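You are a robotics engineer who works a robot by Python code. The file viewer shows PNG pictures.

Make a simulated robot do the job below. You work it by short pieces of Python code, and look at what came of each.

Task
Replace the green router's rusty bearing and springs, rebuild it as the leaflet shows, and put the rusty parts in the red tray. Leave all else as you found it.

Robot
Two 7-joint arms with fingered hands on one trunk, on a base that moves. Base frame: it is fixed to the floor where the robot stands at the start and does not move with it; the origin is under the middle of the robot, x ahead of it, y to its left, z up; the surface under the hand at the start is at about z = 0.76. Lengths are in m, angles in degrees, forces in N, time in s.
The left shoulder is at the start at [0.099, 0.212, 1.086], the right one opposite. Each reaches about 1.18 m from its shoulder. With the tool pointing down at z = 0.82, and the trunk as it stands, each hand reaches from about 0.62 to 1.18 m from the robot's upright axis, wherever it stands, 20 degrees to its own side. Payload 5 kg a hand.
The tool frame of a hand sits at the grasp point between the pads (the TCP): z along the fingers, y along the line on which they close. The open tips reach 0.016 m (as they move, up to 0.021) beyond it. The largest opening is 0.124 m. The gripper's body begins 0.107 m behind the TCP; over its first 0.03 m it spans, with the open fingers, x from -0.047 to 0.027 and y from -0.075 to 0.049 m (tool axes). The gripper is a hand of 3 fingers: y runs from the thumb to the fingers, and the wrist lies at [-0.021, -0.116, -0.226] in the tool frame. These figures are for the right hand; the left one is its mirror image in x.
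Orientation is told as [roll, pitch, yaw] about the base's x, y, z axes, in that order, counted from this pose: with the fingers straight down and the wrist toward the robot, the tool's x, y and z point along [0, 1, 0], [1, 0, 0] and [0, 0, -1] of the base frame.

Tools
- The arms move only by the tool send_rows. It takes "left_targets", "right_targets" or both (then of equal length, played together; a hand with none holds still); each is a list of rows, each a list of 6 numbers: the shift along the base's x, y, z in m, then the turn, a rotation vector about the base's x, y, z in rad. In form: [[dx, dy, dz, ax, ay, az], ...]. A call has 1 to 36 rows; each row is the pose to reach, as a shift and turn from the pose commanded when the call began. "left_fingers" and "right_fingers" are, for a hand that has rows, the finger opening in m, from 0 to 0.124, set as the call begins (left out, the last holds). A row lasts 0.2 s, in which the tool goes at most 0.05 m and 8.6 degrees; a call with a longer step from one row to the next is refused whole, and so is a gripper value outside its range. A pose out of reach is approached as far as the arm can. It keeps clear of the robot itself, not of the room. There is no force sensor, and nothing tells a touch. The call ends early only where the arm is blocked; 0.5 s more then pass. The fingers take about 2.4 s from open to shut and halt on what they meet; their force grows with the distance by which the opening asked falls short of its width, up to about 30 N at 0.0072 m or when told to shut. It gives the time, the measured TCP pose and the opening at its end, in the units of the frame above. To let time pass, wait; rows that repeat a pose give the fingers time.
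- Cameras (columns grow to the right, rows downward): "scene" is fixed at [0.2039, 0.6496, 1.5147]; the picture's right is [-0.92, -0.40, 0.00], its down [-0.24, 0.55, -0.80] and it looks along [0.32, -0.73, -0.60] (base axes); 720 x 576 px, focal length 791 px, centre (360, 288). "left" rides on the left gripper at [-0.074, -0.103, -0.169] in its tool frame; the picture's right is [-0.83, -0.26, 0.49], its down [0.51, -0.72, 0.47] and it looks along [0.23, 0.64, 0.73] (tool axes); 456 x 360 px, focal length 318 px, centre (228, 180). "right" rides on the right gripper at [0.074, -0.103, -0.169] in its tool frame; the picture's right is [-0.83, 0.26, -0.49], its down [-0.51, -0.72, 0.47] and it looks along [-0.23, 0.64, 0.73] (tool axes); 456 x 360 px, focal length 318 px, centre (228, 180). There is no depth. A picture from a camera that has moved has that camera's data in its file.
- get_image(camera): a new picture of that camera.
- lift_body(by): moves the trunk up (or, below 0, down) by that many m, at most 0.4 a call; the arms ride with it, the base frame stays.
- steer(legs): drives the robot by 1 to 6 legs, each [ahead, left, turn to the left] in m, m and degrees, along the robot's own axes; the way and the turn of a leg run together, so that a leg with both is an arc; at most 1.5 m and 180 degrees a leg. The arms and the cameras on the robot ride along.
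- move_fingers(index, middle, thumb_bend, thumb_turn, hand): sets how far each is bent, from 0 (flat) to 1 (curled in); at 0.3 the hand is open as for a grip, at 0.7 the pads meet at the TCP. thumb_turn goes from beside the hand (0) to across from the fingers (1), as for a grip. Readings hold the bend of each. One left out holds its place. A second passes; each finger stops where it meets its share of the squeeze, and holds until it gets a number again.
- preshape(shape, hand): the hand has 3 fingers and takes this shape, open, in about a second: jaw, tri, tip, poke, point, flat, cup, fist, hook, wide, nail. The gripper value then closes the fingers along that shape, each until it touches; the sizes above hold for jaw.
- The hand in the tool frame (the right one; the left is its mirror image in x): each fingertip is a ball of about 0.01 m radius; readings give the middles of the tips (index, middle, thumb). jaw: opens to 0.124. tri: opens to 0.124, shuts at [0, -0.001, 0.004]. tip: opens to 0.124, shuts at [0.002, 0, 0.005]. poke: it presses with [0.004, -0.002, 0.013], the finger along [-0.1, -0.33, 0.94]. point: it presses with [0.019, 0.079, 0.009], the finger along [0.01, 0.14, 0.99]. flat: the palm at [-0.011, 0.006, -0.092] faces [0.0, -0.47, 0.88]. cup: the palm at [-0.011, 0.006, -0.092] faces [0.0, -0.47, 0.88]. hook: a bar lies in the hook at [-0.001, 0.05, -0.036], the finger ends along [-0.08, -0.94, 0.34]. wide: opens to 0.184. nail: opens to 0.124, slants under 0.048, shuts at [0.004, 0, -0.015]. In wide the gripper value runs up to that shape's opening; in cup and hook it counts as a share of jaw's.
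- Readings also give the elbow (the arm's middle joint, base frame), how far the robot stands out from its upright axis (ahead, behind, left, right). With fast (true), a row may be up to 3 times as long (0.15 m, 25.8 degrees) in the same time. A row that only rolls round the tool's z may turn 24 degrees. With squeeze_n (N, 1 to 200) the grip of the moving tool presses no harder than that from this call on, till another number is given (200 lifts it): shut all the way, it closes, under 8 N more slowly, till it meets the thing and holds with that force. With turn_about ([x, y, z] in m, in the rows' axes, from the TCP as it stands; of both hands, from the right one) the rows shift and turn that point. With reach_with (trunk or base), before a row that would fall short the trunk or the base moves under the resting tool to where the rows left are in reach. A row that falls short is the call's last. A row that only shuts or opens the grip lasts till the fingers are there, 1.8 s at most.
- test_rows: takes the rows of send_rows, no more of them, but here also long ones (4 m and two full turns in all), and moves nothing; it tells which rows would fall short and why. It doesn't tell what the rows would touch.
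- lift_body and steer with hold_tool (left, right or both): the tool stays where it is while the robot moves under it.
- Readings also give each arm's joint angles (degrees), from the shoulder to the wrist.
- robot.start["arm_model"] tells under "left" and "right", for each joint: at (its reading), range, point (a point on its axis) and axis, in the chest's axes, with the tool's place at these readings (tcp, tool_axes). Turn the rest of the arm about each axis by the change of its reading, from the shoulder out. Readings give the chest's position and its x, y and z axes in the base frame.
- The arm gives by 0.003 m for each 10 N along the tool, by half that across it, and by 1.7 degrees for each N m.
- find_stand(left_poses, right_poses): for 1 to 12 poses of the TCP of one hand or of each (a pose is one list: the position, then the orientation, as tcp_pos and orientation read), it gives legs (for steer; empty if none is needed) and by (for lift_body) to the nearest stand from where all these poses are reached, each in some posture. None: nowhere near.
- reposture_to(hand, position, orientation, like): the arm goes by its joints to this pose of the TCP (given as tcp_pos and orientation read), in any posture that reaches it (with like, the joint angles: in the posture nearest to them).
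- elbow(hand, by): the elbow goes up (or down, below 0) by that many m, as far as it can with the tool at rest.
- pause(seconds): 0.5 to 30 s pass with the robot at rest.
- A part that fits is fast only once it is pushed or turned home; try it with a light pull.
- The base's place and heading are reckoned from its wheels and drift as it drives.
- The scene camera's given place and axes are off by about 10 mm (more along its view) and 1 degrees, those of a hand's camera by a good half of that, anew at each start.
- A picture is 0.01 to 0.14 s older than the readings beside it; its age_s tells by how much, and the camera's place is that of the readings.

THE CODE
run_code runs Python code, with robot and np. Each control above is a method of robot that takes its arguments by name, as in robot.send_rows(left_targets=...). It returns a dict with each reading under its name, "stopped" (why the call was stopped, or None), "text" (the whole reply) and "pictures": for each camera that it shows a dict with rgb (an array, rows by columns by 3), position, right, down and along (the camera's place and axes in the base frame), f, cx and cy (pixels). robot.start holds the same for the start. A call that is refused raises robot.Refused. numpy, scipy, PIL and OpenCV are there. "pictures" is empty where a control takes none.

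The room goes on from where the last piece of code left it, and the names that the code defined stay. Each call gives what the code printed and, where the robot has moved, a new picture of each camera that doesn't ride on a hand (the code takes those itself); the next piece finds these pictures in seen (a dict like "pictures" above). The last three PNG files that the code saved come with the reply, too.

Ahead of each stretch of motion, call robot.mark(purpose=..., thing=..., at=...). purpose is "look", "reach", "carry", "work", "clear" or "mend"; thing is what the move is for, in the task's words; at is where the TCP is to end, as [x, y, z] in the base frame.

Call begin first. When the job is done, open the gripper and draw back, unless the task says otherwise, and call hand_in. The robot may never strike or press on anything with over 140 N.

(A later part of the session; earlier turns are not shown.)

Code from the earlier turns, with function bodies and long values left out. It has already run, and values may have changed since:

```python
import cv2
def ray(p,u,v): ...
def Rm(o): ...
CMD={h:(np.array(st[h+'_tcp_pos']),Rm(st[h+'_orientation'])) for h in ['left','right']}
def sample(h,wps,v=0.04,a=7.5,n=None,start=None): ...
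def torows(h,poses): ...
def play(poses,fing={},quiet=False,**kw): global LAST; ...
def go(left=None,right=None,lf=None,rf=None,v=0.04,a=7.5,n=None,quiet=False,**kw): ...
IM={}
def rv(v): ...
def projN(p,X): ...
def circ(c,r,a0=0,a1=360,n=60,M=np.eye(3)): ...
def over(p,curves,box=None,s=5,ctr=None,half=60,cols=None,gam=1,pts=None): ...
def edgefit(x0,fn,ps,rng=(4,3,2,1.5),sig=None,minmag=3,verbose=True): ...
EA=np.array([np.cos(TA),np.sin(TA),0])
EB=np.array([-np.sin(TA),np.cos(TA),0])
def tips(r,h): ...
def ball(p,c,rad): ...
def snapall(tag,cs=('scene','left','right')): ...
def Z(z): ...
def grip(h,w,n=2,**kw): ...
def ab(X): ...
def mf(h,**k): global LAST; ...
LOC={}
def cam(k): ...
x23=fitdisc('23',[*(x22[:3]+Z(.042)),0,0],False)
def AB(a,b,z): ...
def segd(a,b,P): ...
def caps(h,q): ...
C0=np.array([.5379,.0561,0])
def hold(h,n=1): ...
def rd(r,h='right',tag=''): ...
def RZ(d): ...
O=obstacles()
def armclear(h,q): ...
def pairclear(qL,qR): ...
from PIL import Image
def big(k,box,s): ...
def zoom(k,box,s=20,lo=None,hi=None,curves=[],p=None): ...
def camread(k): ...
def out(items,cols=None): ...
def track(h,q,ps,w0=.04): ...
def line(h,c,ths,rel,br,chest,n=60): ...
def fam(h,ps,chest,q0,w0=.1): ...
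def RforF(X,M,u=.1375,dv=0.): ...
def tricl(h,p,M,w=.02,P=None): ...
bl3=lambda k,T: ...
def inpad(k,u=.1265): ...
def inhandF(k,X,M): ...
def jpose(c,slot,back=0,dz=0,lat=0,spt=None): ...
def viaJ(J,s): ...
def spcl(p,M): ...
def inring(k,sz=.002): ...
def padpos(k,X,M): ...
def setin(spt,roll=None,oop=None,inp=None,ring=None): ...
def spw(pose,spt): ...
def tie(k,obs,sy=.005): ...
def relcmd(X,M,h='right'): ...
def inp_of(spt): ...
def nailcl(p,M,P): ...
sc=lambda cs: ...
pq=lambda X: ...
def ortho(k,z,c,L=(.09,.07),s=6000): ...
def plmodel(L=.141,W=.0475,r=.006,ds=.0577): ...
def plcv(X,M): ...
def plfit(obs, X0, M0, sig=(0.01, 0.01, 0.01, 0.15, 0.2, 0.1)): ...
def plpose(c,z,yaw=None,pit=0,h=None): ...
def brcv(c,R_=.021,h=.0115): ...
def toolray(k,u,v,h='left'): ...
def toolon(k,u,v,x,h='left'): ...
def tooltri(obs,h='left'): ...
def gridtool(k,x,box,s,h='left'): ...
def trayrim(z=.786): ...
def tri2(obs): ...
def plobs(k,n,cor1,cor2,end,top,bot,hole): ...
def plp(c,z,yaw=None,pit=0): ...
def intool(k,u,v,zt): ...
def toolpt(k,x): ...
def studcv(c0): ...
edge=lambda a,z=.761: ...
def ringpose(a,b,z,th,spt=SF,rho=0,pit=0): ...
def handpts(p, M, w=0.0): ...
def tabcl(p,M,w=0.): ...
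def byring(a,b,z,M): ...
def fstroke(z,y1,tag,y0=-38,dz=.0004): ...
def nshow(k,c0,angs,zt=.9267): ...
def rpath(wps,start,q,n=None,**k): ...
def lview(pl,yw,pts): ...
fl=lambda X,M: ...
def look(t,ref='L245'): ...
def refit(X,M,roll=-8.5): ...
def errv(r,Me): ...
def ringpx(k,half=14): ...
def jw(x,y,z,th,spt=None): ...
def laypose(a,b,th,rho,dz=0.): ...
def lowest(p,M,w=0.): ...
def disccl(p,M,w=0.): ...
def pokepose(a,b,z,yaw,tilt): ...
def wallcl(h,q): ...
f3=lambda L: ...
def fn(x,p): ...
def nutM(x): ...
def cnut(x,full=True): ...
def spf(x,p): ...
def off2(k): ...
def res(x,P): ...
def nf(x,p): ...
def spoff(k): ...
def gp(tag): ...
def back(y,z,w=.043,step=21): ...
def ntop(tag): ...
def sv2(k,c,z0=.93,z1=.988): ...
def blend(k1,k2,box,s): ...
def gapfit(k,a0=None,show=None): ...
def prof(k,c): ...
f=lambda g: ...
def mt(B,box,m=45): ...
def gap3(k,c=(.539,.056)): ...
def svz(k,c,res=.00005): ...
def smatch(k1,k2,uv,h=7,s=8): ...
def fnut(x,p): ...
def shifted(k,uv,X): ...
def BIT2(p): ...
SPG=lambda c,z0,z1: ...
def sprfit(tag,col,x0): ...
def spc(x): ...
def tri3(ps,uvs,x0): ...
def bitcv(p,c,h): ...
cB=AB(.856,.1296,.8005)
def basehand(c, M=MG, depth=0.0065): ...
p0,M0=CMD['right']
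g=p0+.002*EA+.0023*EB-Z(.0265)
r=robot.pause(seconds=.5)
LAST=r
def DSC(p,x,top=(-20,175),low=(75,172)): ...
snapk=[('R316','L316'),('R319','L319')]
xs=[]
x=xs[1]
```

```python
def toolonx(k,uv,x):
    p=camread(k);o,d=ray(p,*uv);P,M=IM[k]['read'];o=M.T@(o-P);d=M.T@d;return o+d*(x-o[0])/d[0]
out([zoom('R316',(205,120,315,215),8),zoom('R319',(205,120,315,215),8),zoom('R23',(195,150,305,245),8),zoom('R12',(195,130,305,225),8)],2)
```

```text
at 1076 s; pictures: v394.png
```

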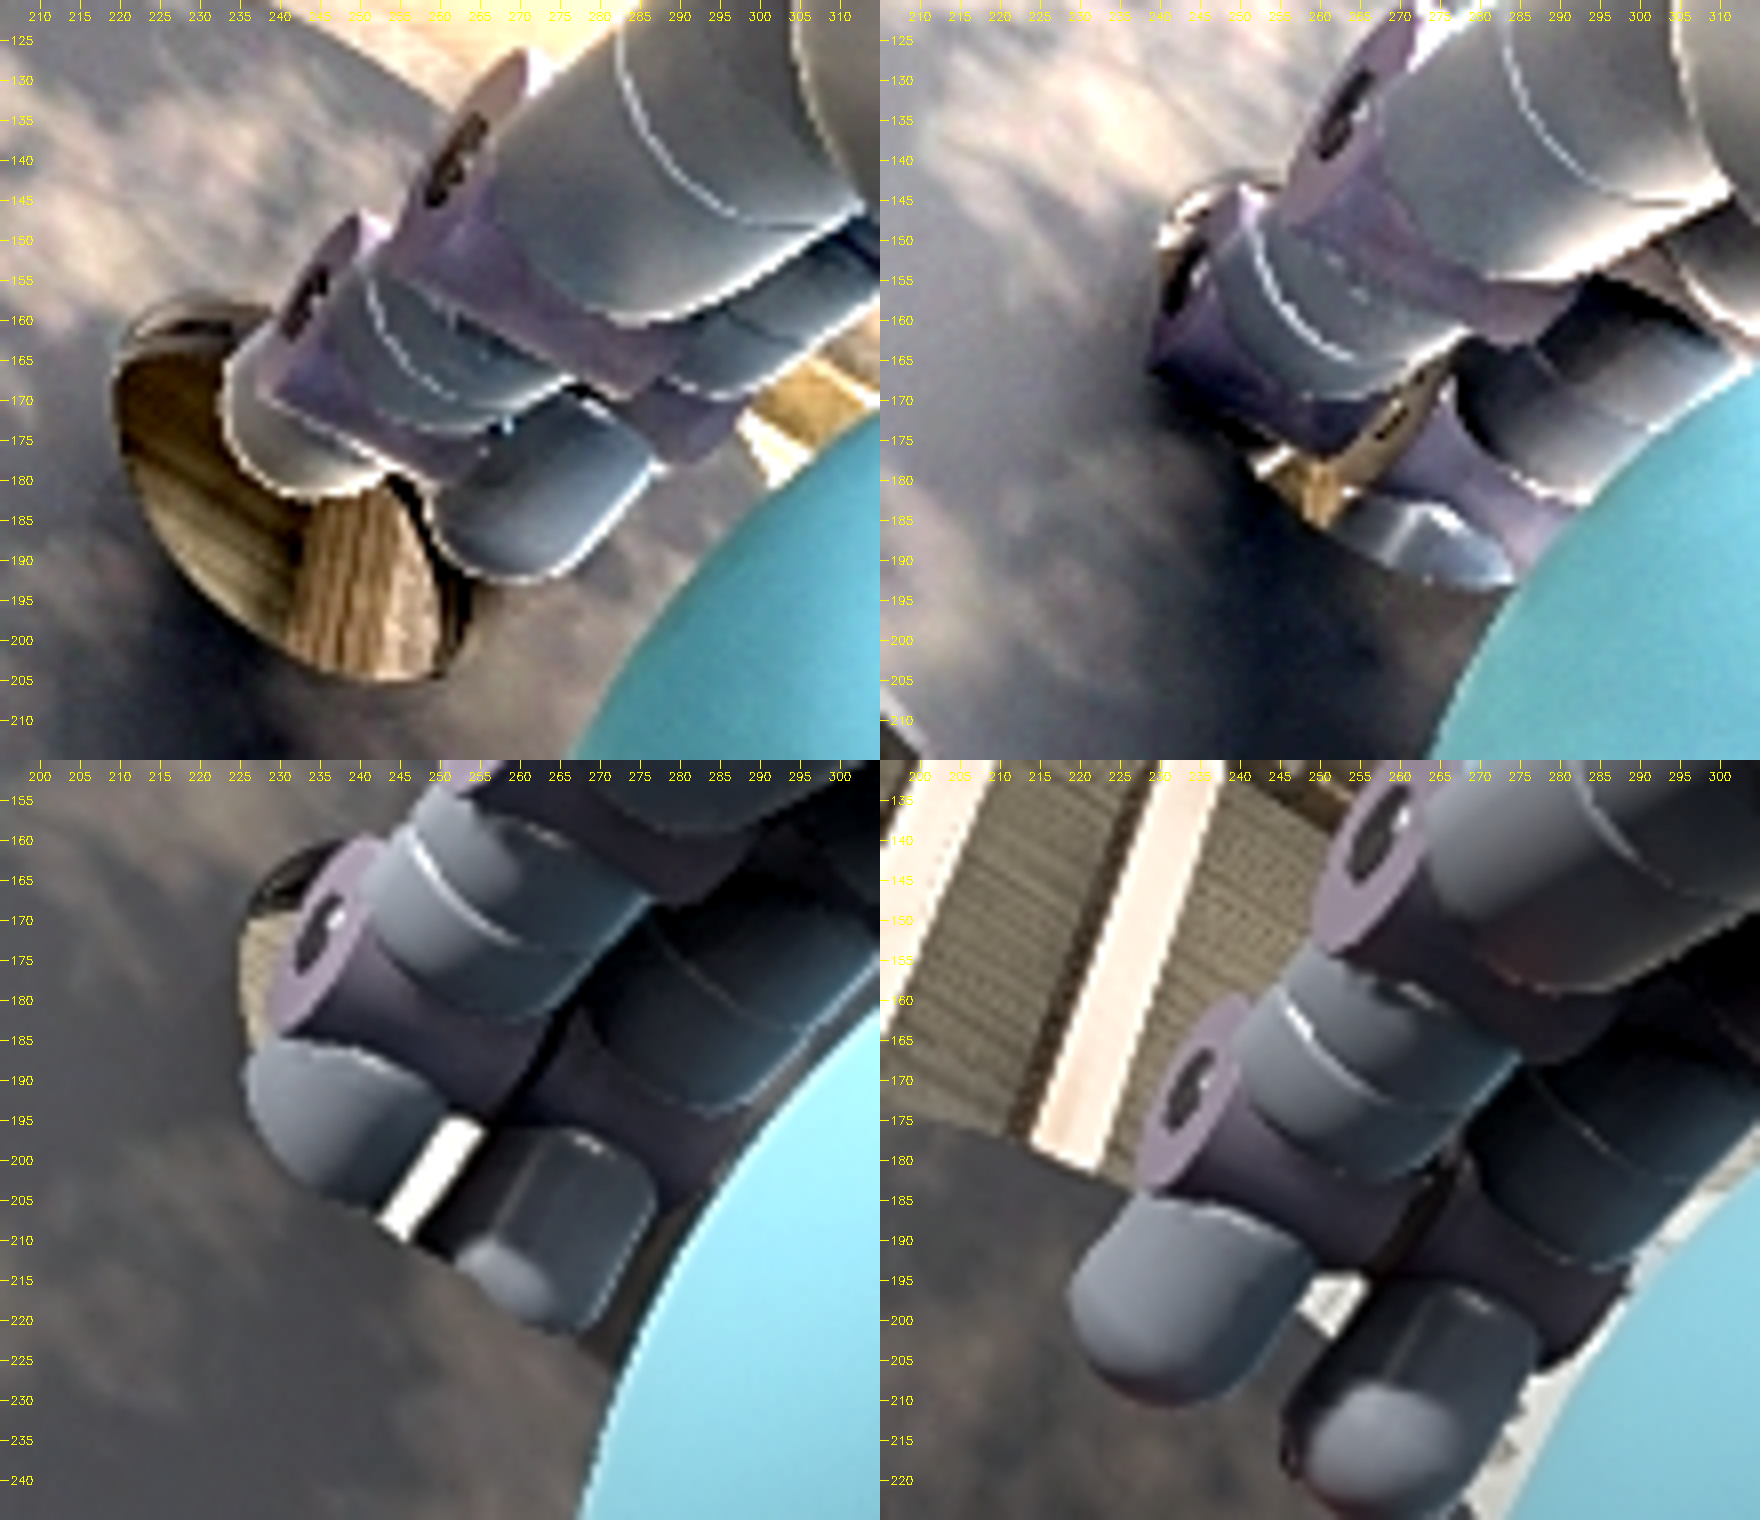

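```python
for k,dip,pip in(('R316',(243,157.5),(262,140)),('R319',(238,156),(258.5,134.5)),('R23',(235,172),(260,140)),('R12',(234,171),(257,141))):
    l=IM[k]['last'];t=np.array(l['right_fingertips'][0]);P,M=IM[k]['read']
    print(k,'tip read',t,projN(camread(k),P+M@t).round(1),'DIP',toolonx(k,dip,t[0]+.0105),'PIP',toolonx(k,pip,t[0]+.013))
print(ab(x23[:3]-np.array(IM['R23']['last']['right_tcp_pos'])))
p=cam('R23');T=tips(IM['R23']['last'],'right');out([zoom('R23',(195,150,305,245),8,curves=[ball(p,t,.009) for t in T]+[circ(x23[:3],.0258)]),zoom('R12',(195,150,305,245),8,curves=[ball(cam('R12'),t,.009) for t in tips(IM['R12']['last'],'right')])])
```

```text
R316 tip read [0.0089 0.0664 0.0056] [243.2 170.5] DIP [ 0.0194  0.0595 -0.0128] PIP [ 0.0219  0.0508 -0.0431]
R319 tip read [0.0093 0.0629 0.0058] [241.3 173.5] DIP [ 0.0198  0.0685 -0.0032] PIP [ 0.0223  0.0626 -0.0362]
R23 tip read [0.0105 0.0347 0.0048] [233.  198.9] DIP [ 0.021   0.0449 -0.0101] PIP [ 0.0235  0.0494 -0.0433]
R12 tip read [0.0119 0.0446 0.0051] [234.3 188.2] DIP [ 0.0224  0.044  -0.0114] PIP [ 0.0249  0.048  -0.0423]
[ 0.0537 -0.0005  0.0031]
at 1076 s; pictures: v395.png
```

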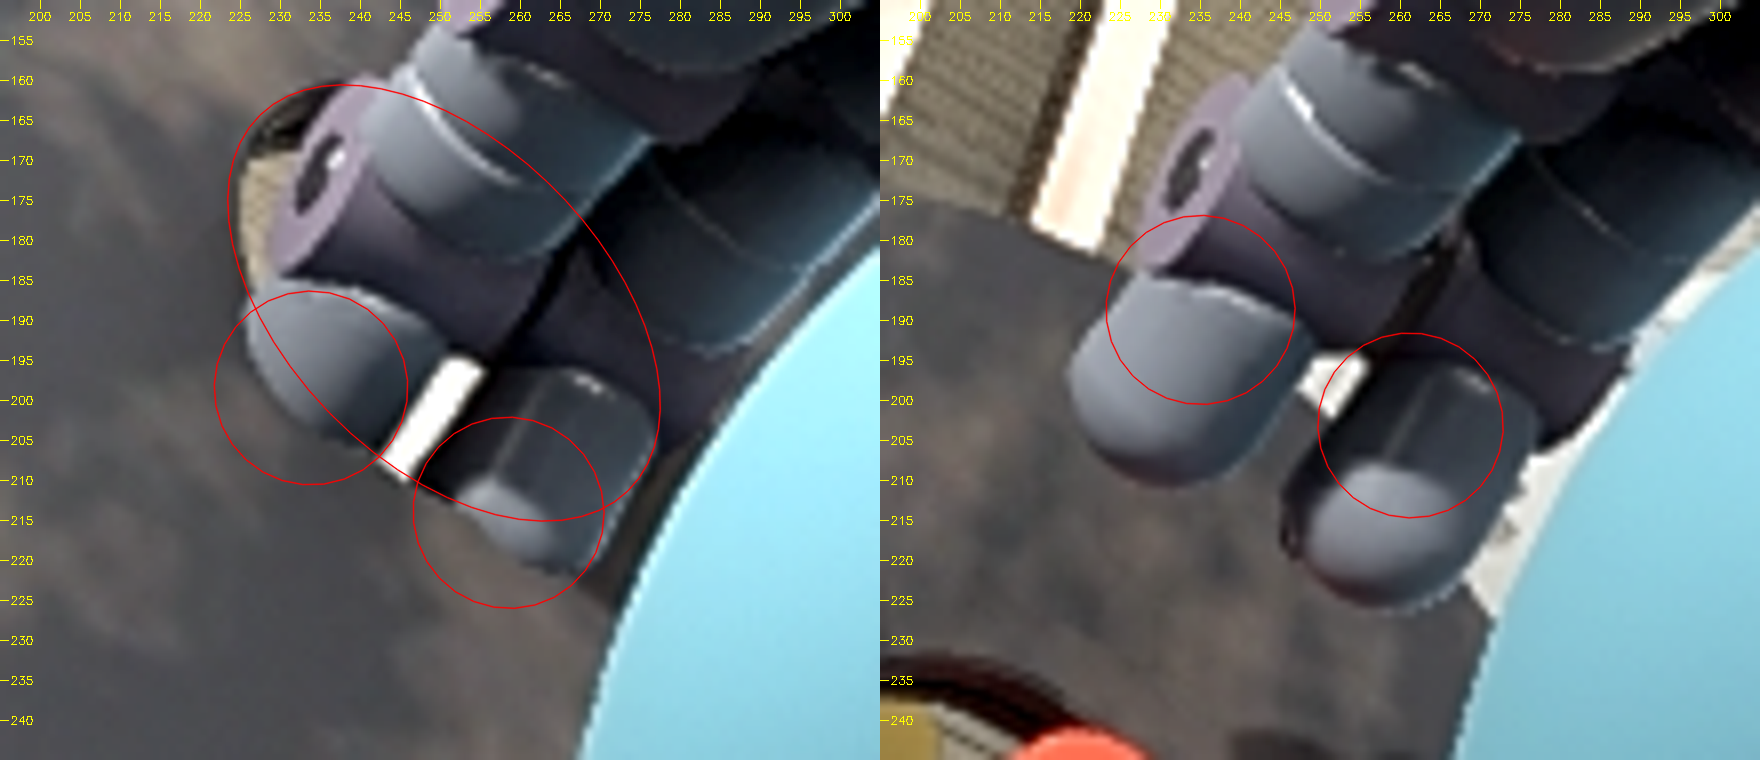

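```python
cB=AB(.850,.127,.8048);p0,M0=CMD['right'];d=AB(.7963,.1275,.8002)-np.array(LAST['right_tcp_pos'])+Z(-.0005);print(ab(d))
robot.mark(purpose='mend',thing="router's base (grip anew)",at=[float(v) for v in p0+d])
r=play({'right':hold('right',3)+[(p0+d*s,M0) for s in(.2,.5,.8,1)]},{'right':.074},quiet=True);rd(r);print(r['right_fingertips']);print(np.array([ab(t-cB) for t in tips(r,'right')]))
snapall(320,['right','left']);LOC['R320']=camread('R320');LOC['L320']=camread('L320');ps=[cam('R320'),cam('L320')]
x=edgefit([*cB,0,0],lambda x,p:DSC(p,x),ps,rng=(4,3,2,1.5,1.2),sig=[.01,.01,.002,.05,.05]);print(ab(x[:3]));print(np.array([ab(t-x[:3]) for t in tips(r,'right')]))
out([over(ps[0],DSC(ps[0],x)+[circ(x[:3],.0258)],ctr=cB-.02*EA,half=120,s=4,gam=.7)])
```

```text
[ 0.0171 -0.0035  0.0097]
 t 1082.9 w 0.0904 [0.8061, -0.0164, 0.7998] [0.0, -6.6, -10.3] err [-2.1 -0.2  3. ] [0.0107, 0.0692, 0.0051] [-0.0008, -0.0485, 0.0047] None 
[[0.0107, 0.0692, 0.0051], [-0.0126, 0.0523, 0.0047], [-0.0008, -0.0485, 0.0047]]
[[ 0.0154  0.0117 -0.0021]
 [-0.0015 -0.0116 -0.0037]
 [-0.1016  0.0002 -0.0152]]
fit [ 0.8633 -0.0222  0.8055 -0.0118  0.0014] [(93, np.float64(0.29)), (103, np.float64(0.19))]
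[0.8533 0.1326 0.8055]
[[ 0.012   0.0061 -0.0028]
 [-0.0048 -0.0172 -0.0044]
 [-0.1049 -0.0054 -0.016 ]]
at 1085 s; pictures: scene, v396.png
```

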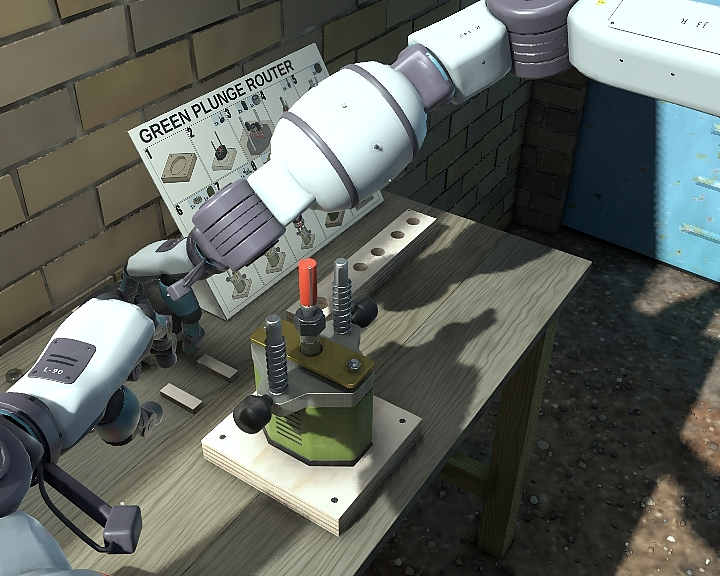

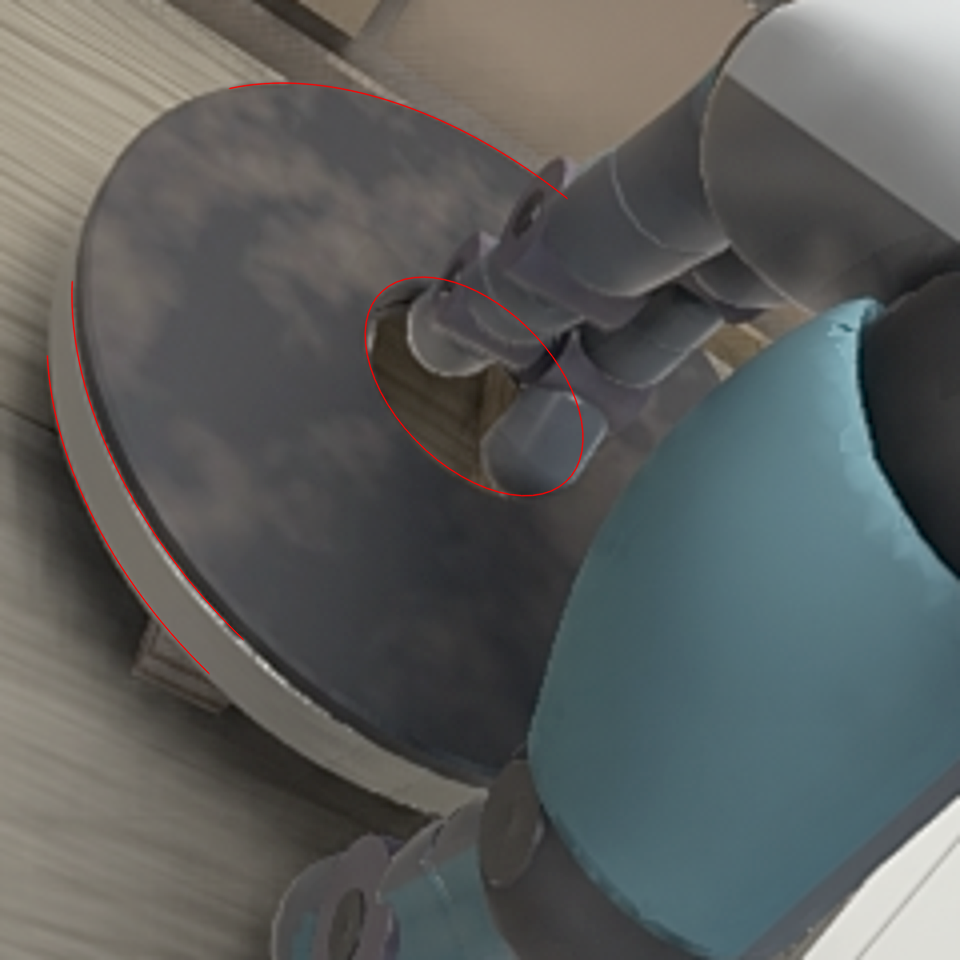

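```python
print(LAST['text'][:900])
r=robot.pause(seconds=.5);LAST=r;rd(r);print(r['right_fingertips'],r['right_bend'])
a=[robot.get_image(camera='right')['pictures']['right']['rgb'] for i in range(3)]
out([np.array(Image.fromarray(x_).crop((190,90,330,230)).resize((700,700),Image.BICUBIC)) for x_ in a]+[big('S320',(100,230,220,370),5)],2)
```

```text
clock: 1082.9
left_tcp_pos: [0.5887, 0.2493, 1.0159]
left_orientation: [0.0, -35.9, -76.0]
left_gripper_width: 0.0271
left_shape: tip
left_bend: [0.59, 0.93, 0.61, 1.0]
left_fingertips: [[-0.0006, 0.0247, 0.0061], [0.0135, -0.004, -0.0572], [0.0, -0.0246, 0.0037]]
left_joint angles: [75.2, 61.9, -34.2, 99.6, 130.9, -59.9, -59.8]
left_elbow: [0.1519, 0.626, 1.0239]
right_tcp_pos: [0.8061, -0.0164, 0.7998]
right_orientation: [0.0, -6.6, -10.3]
right_gripper_width: 0.0904
right_shape: tri
right_bend: [0.32, 0.43, 0.44, 0.99]
right_fingertips: [[0.0107, 0.0692, 0.0051], [-0.0126, 0.0523, 0.0047], [-0.0008, -0.0485, 0.0047]]
right_joint angles: [125.0, 19.2, -117.0, 80.6, -131.2, 58.2, -86.3]
right_elbow: [0.419, -0.3369, 1.1905]
right joints allow a turn about the tool's z of: [100.0, -40.0]
trunk travel left (down, up): [-0.372, 0.192]
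robot x, y, heading: [-0.1186, -0.0003, 0.2]
stands out
 t 1087.9 w 0.0906 [0.8063, -0.0163, 0.7995] [0.1, -6.7, -10.2] err [-1.9 -0.1  2.7] [0.0117, 0.0705, 0.0044] [-0.0008, -0.0485, 0.0047] None 
[[0.0117, 0.0705, 0.0044], [-0.0121, 0.0502, 0.0041], [-0.0008, -0.0485, 0.0047]] [0.3, 0.44, 0.44, 0.99]
Traceback (most recent call last):
  File "code503", line 5, in <module>
    out([np.array(Image.fromarray(x_).crop((190,90,330,230)).resize((700,700),Image.BICUBIC)) for x_ in a]+[big('S320',(100,230,220,370),5)],2)
                                                                                                            ~~~^^^^^^^^^^^^^^^^^^^^^^^^^^^^
  File "code176", line 5, in big
    im=Image.fromarray(IM[k]['rgb']).crop(box);return np.array(im.resize((im.width*s,im.height*s),Image.BICUBIC))
                       ~~^^^
KeyError: 'S320'
at 1089 s; pictures: scene
```

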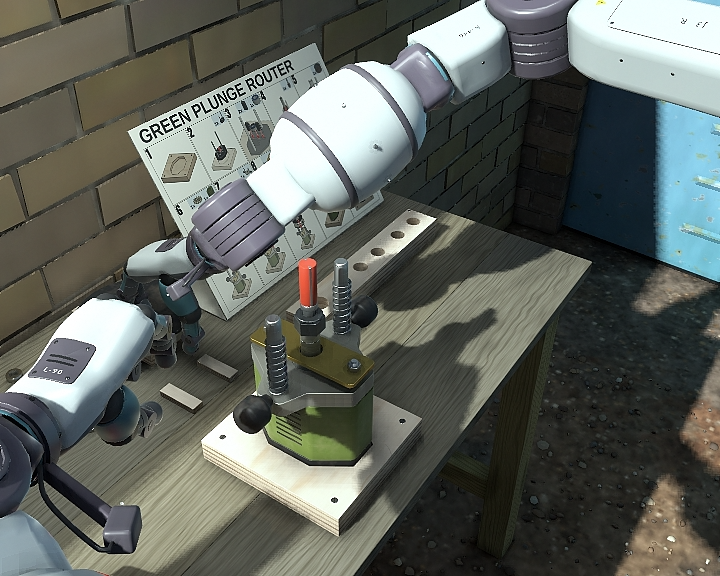

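```python
p0,M0=CMD['right'];up=p0+Z(.024)+.002*EA+.0055*EB
r=go(right=[(p0+Z(.012)-.003*EA+.002*EB,M0,.008),(up,M0,.008)],rf=.070,quiet=True);rd(r);print(r['right_fingertips'],r['right_bend'])
snapall(321,['right','left']);LOC['R321']=camread('R321');LOC['L321']=camread('L321');ps=[cam('R321'),cam('L321')]
x=edgefit([*AB(.8533,.1326,.805),0,0],lambda x,p:DSC(p,x),ps,rng=(4,3,2,1.5,1.2),sig=[.01,.01,.002,.05,.05]);print(ab(x[:3]));print(np.array([ab(t-x[:3]) for t in tips(r,'right')]))
out([over(ps[0],DSC(ps[0],x)+[circ(x[:3],.0258)]+[ball(ps[0],t,.009) for t in tips(r,'right')],ctr=cB-.02*EA,half=120,s=4,gam=.7)])
```

```text
t 1092.8 w 0.0697 [0.8098, -0.0097, 0.8254] [-0.1, -6.8, -10.2] err [-1.3  1.4  4.6] [0.0118, 0.0442, 0.005] [0.0001, -0.0451, 0.0041] None 
[[0.0118, 0.0442, 0.005], [-0.0128, 0.0453, 0.0053], [0.0001, -0.0451, 0.0041]] [0.47, 0.47, 0.48, 1.0]
fit [ 0.8591 -0.0228  0.8049  0.0048 -0.0051] [(89, np.float64(0.33)), (101, np.float64(0.11))]
[0.8493 0.1311 0.8049]
[[-0.0063  0.016   0.0208]
 [-0.0052 -0.0086  0.0207]
 [-0.0951  0.0041  0.0111]]
at 1093 s; pictures: scene, v397.png
```

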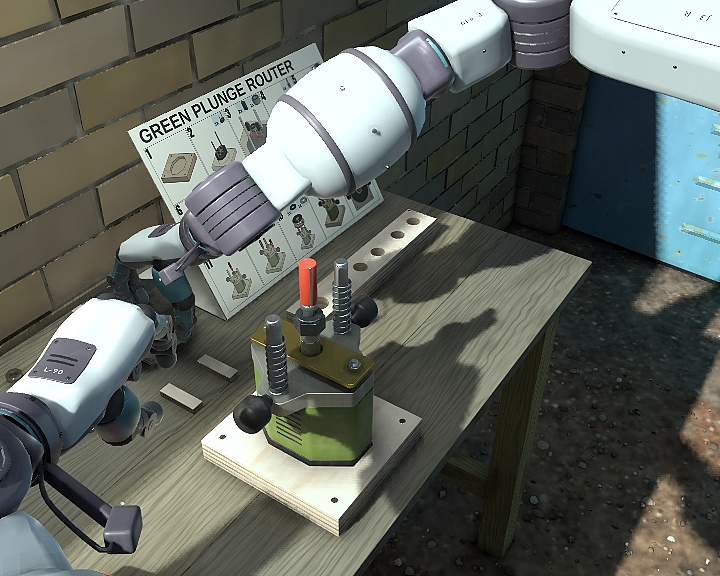

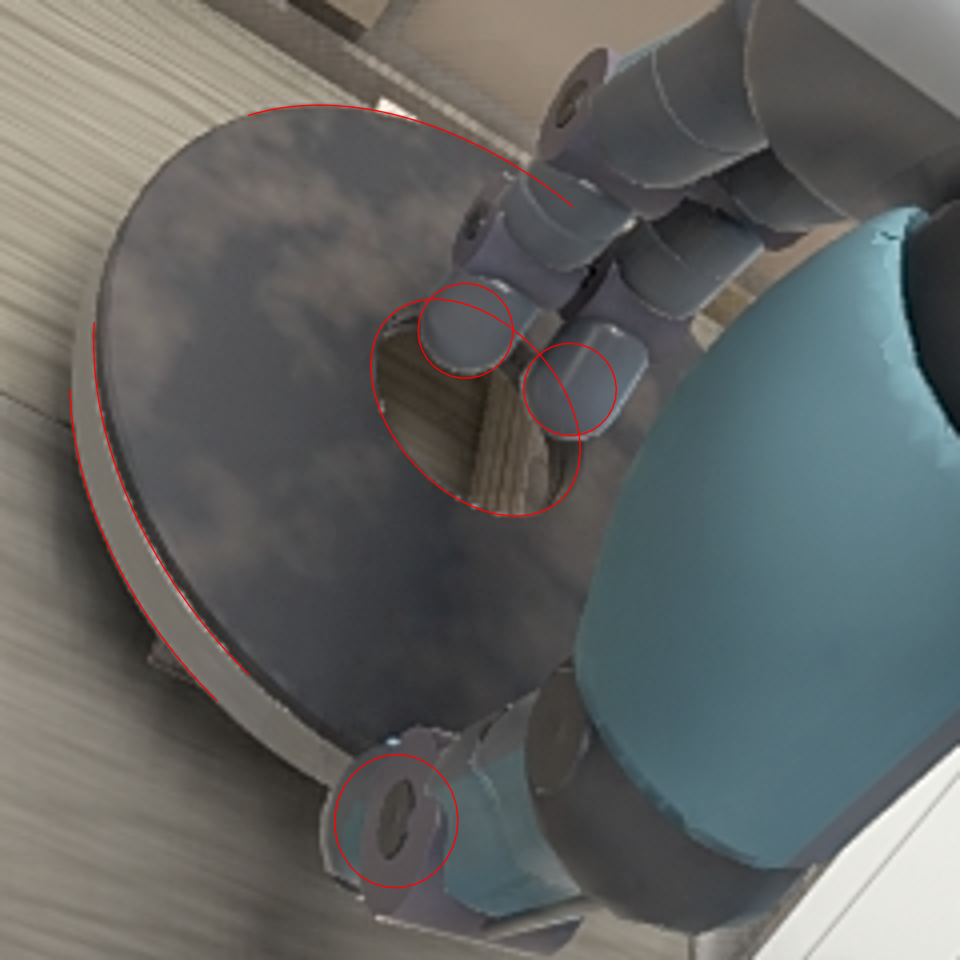

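```python
cB=x[:3].copy();p0,M0=CMD['right'];g=p0-.0032*EA-.0033*EB-Z(.0238)
robot.mark(purpose='reach',thing="router's base",at=[float(v) for v in g])
r=go(right=[(g+Z(.015),M0,.008),(g,M0,.007)],quiet=True);rd(r);print(np.array([ab(t-cB) for t in tips(r,'right')]))
r=grip('right',0,n=2,squeeze_n=200);print(np.array([ab(t-cB) for t in tips(r,'right')]))
f_=np.array(r['right_fingertips'])
if abs(f_[0,1]-f_[1,1])<.005 and .038<r['right_gripper_width']<.052:
    robot.mark(purpose='carry',thing="router's base",at=[.485,.066,1.06])
    r=go(right=[(g+Z(.012),M0,.004)],quiet=True);rd(r);print(r['right_fingertips'])
snapall(322);LOC['R322']=camread('R322');LOC['L322']=camread('L322');ps=[cam('R322'),cam('L322')]
x=edgefit([*(cB+Z(.011)),0,0],lambda x,p:DSC(p,x),ps,rng=(4,3,2,1.5,1.2),sig=[.01,.01,.005,.05,.05]);print(ab(x[:3]),np.degrees(ab(np.r_[x[3:],0])));print(np.array([ab(t-x[:3]) for t in tips(r,'right')]))
out([over(ps[0],DSC(ps[0],x)+[circ(x[:3],.0258)],ctr=cB-.02*EA,half=120,s=4,gam=.7),over(ps[1],DSC(ps[1],x),ctr=cB,half=55,s=8,gam=.7)])
```

```text
t 1094.2 w 0.0706 [0.8072, -0.0132, 0.8002] [-0.1, -6.8, -10.2] err [-0.2  0.6  3.2] [0.0118, 0.0442, 0.005] [0.0001, -0.046, 0.0036] None 
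[[-0.0083  0.0121 -0.0044]
 [-0.0071 -0.0125 -0.0045]
 [-0.098   0.0002 -0.0137]]
right t 1096.2 w 0.0477 tips [[0.0113, 0.0378, 0.0043], [-0.0115, 0.0366, 0.0034], [0.0006, -0.029, 0.0031]] err [-0.3  0.7  3.3] [0.0, -6.7, -10.1] None
[[-0.0149  0.0117 -0.0044]
 [-0.0161 -0.0111 -0.0037]
 [-0.0813  0.0008 -0.011 ]]
 t 1097.6 w 0.0475 [0.8068, -0.0131, 0.8138] [0.1, -6.8, -10.2] err [-0.6  0.7  4.8] [0.0113, 0.0378, 0.0043] [0.0007, -0.0293, 0.0027] None 
[[0.0113, 0.0378, 0.0043], [-0.0115, 0.0366, 0.0034], [0.0007, -0.0293, 0.0027]]
fit [ 0.8625 -0.0238  0.8157  0.0103 -0.0024] [(95, np.float64(0.19)), (98, np.float64(0.21))]
[0.8529 0.1308 0.8157] [ 0.6073 -0.0286  0.    ]
[[-0.0187  0.0119 -0.0016]
 [-0.0199 -0.0109 -0.0009]
 [-0.0855  0.0012 -0.008 ]]
at 1098 s; pictures: scene, v398.png
```

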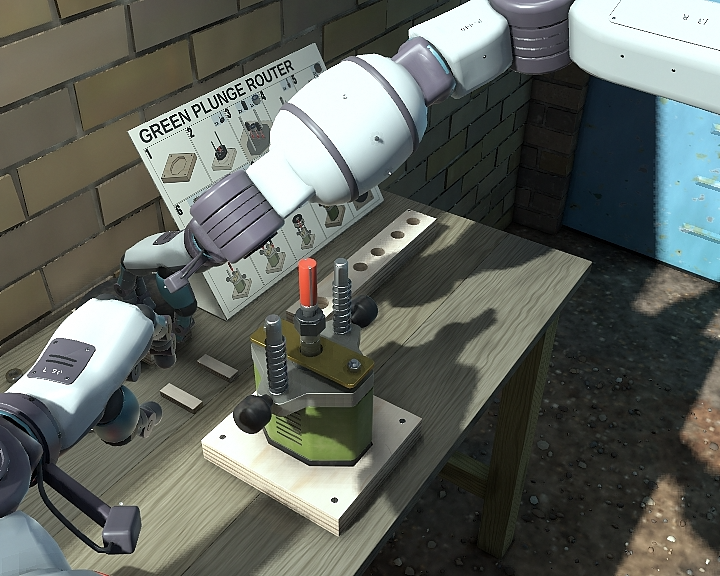

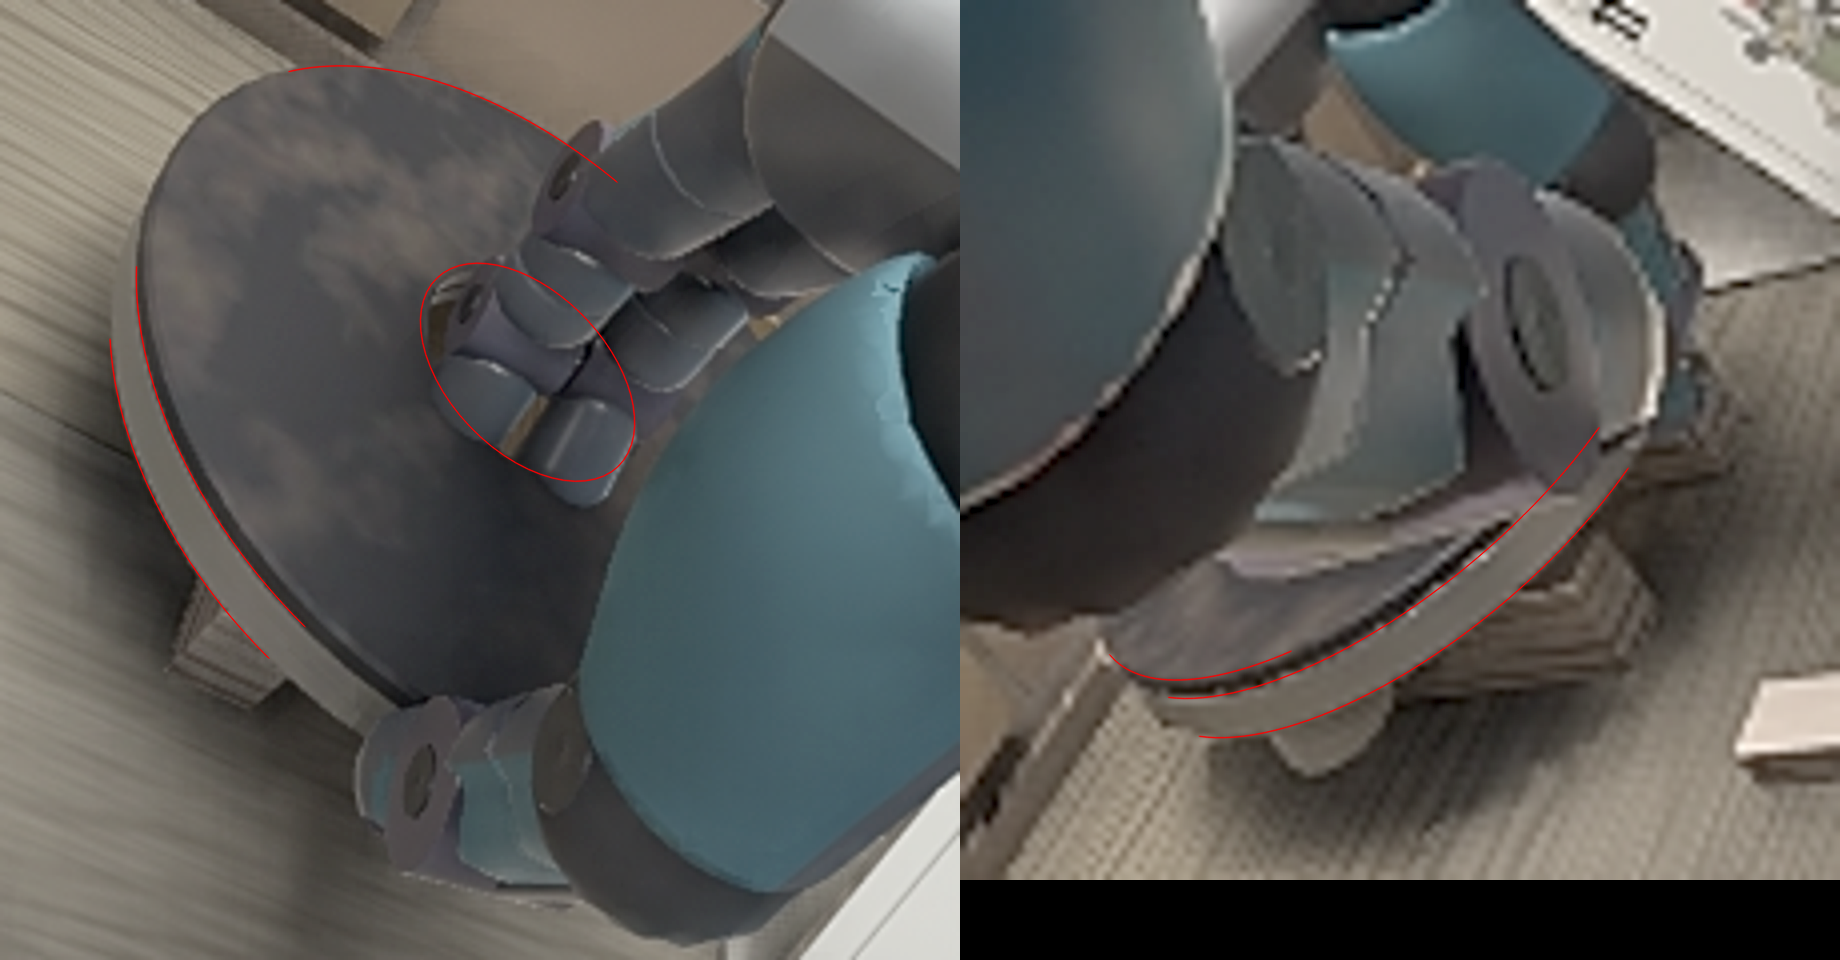

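```python
import linecache
snapall('323')
for c in 'LR': LOC[c+'323']=camread(c+'323')
out([cv2.resize(IM['S323']['rgb'],None,fx=1.6,fy=1.6,interpolation=cv2.INTER_CUBIC)])
out([cv2.resize(IM[k]['rgb'],None,fx=2,fy=2,interpolation=cv2.INTER_CUBIC) for k in ['L323','R323']])
print(CMD, x)
```

```text
{'left': (array([0.59, 0.25, 1.01]), array([[ 0.9703,  0.1957,  0.1422],
       [ 0.2419, -0.785 , -0.5703],
       [ 0.    ,  0.5878, -0.809 ]])), 'right': (array([ 0.8074, -0.0138,  0.809 ]), array([[ 0.1788,  0.9766,  0.1199],
       [ 0.9839, -0.1775, -0.0218],
       [ 0.    ,  0.1219, -0.9925]]))} [ 0.8625 -0.0238  0.8157  0.0103 -0.0024]
at 1098 s; pictures: v399.png, v400.png
```

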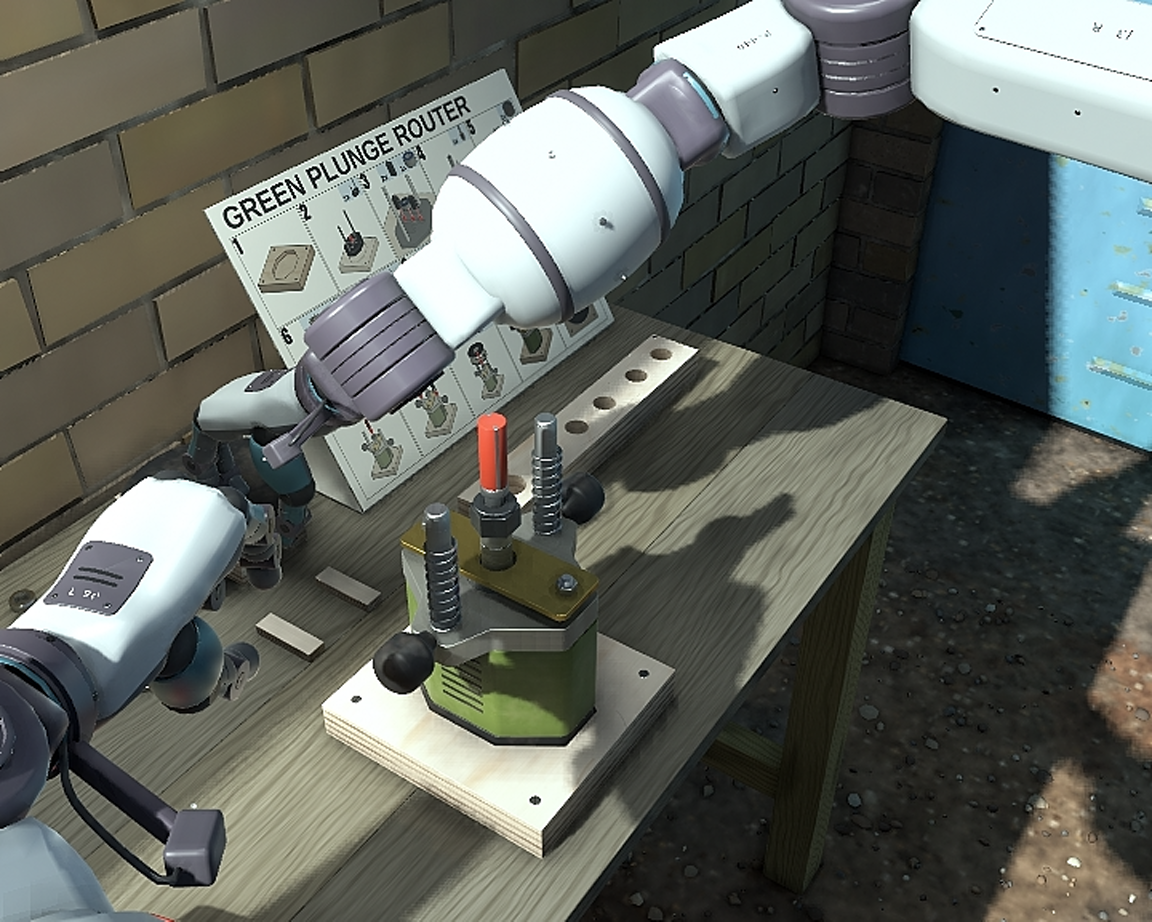

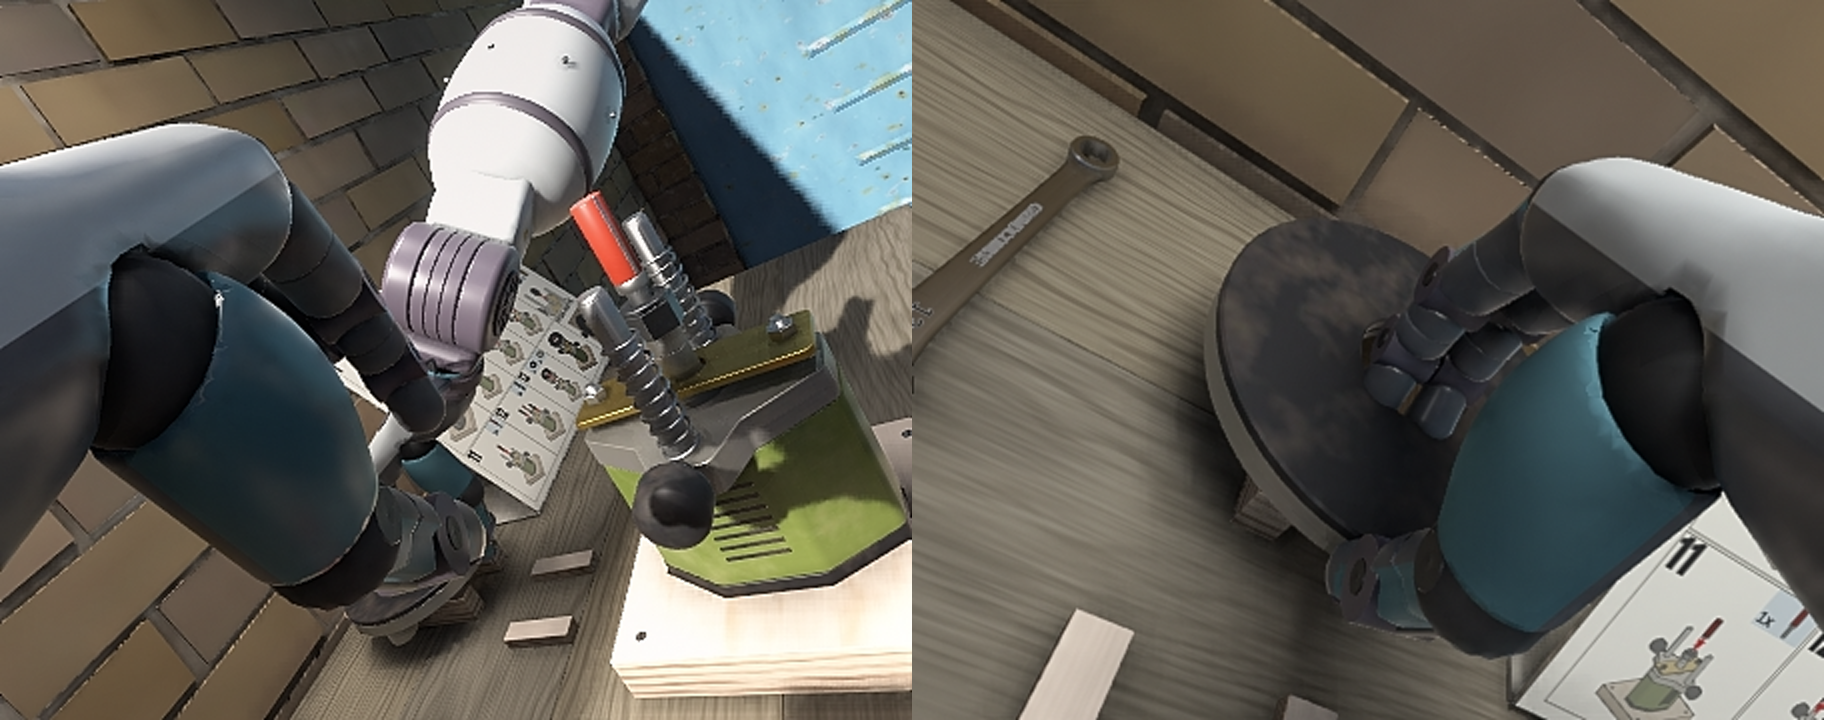

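```python
pR,MR=CMD['right']
XD0=np.array(x).copy()
dD=MR.T@(XD0[:3]-pR)   # disc top centre in the (commanded) tool frame
print(dD, C0, ab(C0))
def TD(c,yaw=-10.3,pitch=-7,roll=0):
    M=Rm([roll,pitch,yaw]);return (np.array(c)-M@dD,M)
cc=np.r_[(np.array([.5474,.1151])+np.array([.5299,-.0037]))/2,0];print(cc)
wps=[(*TD(AB(.855,.133,.86)),.025),(*TD(AB(.84,.135,.92)),.035),(*TD(AB(.78,.138,1.01)),.035),(*TD(AB(.66,.145,1.085),-9.5),.035),(*TD(cc+Z(1.085),-8.5),.03),(*TD(cc+Z(1.065),-8.5),.015)]
ps_=sample('right',wps)
print(len(ps_))
qR=np.array(LAST['right_joints']) if 'right_joints' in LAST else None
print([k for k in LAST.keys()])
```

```text
[0.0001 0.0564 0.0003] [0.5379 0.0561 0.    ] [0.5192 0.1514 0.    ]
[0.5387 0.0557 0.    ]
18
['stopped', 'text', 'clock', 'left_tcp_pos', 'left_orientation', 'left_gripper_width', 'left_shape', 'left_bend', 'left_fingertips', 'left_joint angles', 'left_elbow', 'right_tcp_pos', 'right_orientation', 'right_gripper_width', 'right_shape', 'right_bend', 'right_fingertips', 'right_joint angles', 'right_elbow', "right joints allow a turn about the tool's z of", 'trunk travel left (down, up)', 'robot x, y, heading', 'stands out', 'chest position', 'chest axes', 'pictures']
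at 1098 s; pictures: none, as the robot has not moved
```

```python
qR=np.array(LAST['right_joint angles']);qL=np.array(LAST['left_joint angles'])
print(qR,qL)
tr=track('right',qR,ps_)
for (p,M),(q,e) in zip(ps_,tr):
    c=p+M@dD
    dl=min(segd(a,b,circ(c-Z(.008),.081)).min()-r for _,a,b,r in caps('left',qL))
    print(c.round(3),np.round(q),np.round(e,4),round(pairclear(qL,q),3),round(armclear('right',q),3),round(dl,3))
print(robot.test_rows(right_targets=torows('right',ps_))['text'])
print(list(O.keys()))
```

```text
[ 125.7   19.4 -116.2   81.1 -130.6   58.9  -86.9] [ 75.1  61.9 -34.2  99.6 130.9 -59.9 -59.8]
[ 0.863 -0.023  0.83 ] [ 126.   20. -115.   82. -131.   60.  -88.] 0.0 0.198 0.057 0.393
[ 0.865 -0.022  0.855] [ 126.   21. -113.   82. -130.   62.  -90.] 0.0 0.188 0.064 0.378
[ 0.859 -0.02   0.886] [ 128.   21. -111.   84. -128.   64.  -91.] 0.0 0.173 0.077 0.356
[ 0.851 -0.017  0.919] [ 130.   22. -109.   86. -127.   66.  -92.] 0.0 0.161 0.094 0.332
[ 0.833 -0.013  0.948] [ 132.   23. -108.   90. -126.   69.  -92.] 0.0 0.147 0.1 0.305
[ 0.814 -0.009  0.976] [ 133.   24. -106.   93. -125.   72.  -92.] 0.0 0.138 0.111 0.279
[ 0.795 -0.004  1.005] [ 135.   25. -104.   96. -123.   75.  -92.] 0.0 0.135 0.128 0.255
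[0.769 0.002 1.025] [ 136.   26. -103.   99. -122.   78.  -90.] 0.0 0.132 0.137 0.229
[0.741 0.009 1.043] [ 138.   26. -102.  103. -121.   81.  -89.] 0.0 0.134 0.134 0.205
[0.713 0.016 1.061] [ 139.   27. -100.  107. -120.   84.  -87.] 0.0 0.141 0.13 0.183
[0.684 0.022 1.079] [ 140.   27.  -99.  110. -118.   86.  -86.] 0.0 0.154 0.126 0.163
[0.656 0.029 1.085] [ 141.   27.  -98.  114. -117.   88.  -83.] 0.0 0.164 0.115 0.147
[0.627 0.036 1.085] [ 142.   26.  -98.  117. -116.   90.  -80.] 0.0 0.174 0.103 0.136
[0.598 0.042 1.085] [ 144.   26.  -98.  120. -115.   91.  -77.] 0.0 0.182 0.097 0.127
[0.57  0.049 1.085] [ 145.   25.  -98.  123. -113.   92.  -73.] 0.0 0.182 0.096 0.121
[0.541 0.055 1.085] [ 146.   24.  -98.  126. -112.   93.  -70.] 0.0 0.185 0.102 0.119
[0.539 0.056 1.072] [ 146.   24. -100.  127. -113.   93.  -68.] 0.0 0.182 0.091 0.121
[0.539 0.056 1.065] [ 146.   23. -100.  127. -113.   93.  -68.] 0.0 0.181 0.085 0.123
every row is in reach
right fingertips at the last pose, as now bent (base frame): [[0.522, 0.07, 1.062], [0.518, 0.048, 1.063], [0.455, 0.068, 1.056]]
['cols', 'body', 'leaf', 'rack', 'bit']
at 1098 s; pictures: scene
```

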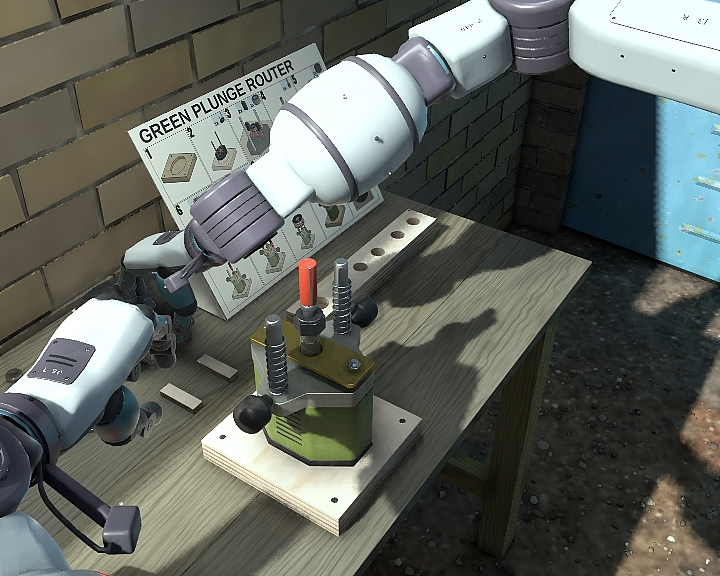

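```python
wps[-1]=(*TD(cc+Z(1.068),-8.5),.015)
robot.mark(purpose='carry',thing="the router's base, onto the two columns",at=[float(v) for v in TD(cc+Z(1.032),-8.5)[0]])
r=go(right=wps,quiet=True);rd(r)
snapall('324')
for c in 'LR': LOC[c+'324']=camread(c+'324')
out([cv2.resize(IM[k]['rgb'],None,fx=2,fy=2,interpolation=cv2.INTER_CUBIC) for k in ['L324','R324']])
out([big('S324',(190,170,430,420),5)])
```

```text
t 1101.9 w 0.0461 [0.4845, 0.0649, 1.067] [-0.2, -6.8, -8.7] err [1.3 1.  5.6] [0.0123, 0.0368, 0.0051] [-0.0002, -0.0301, 0.0032] None
at 1102 s; pictures: scene, v401.png, v402.png
```

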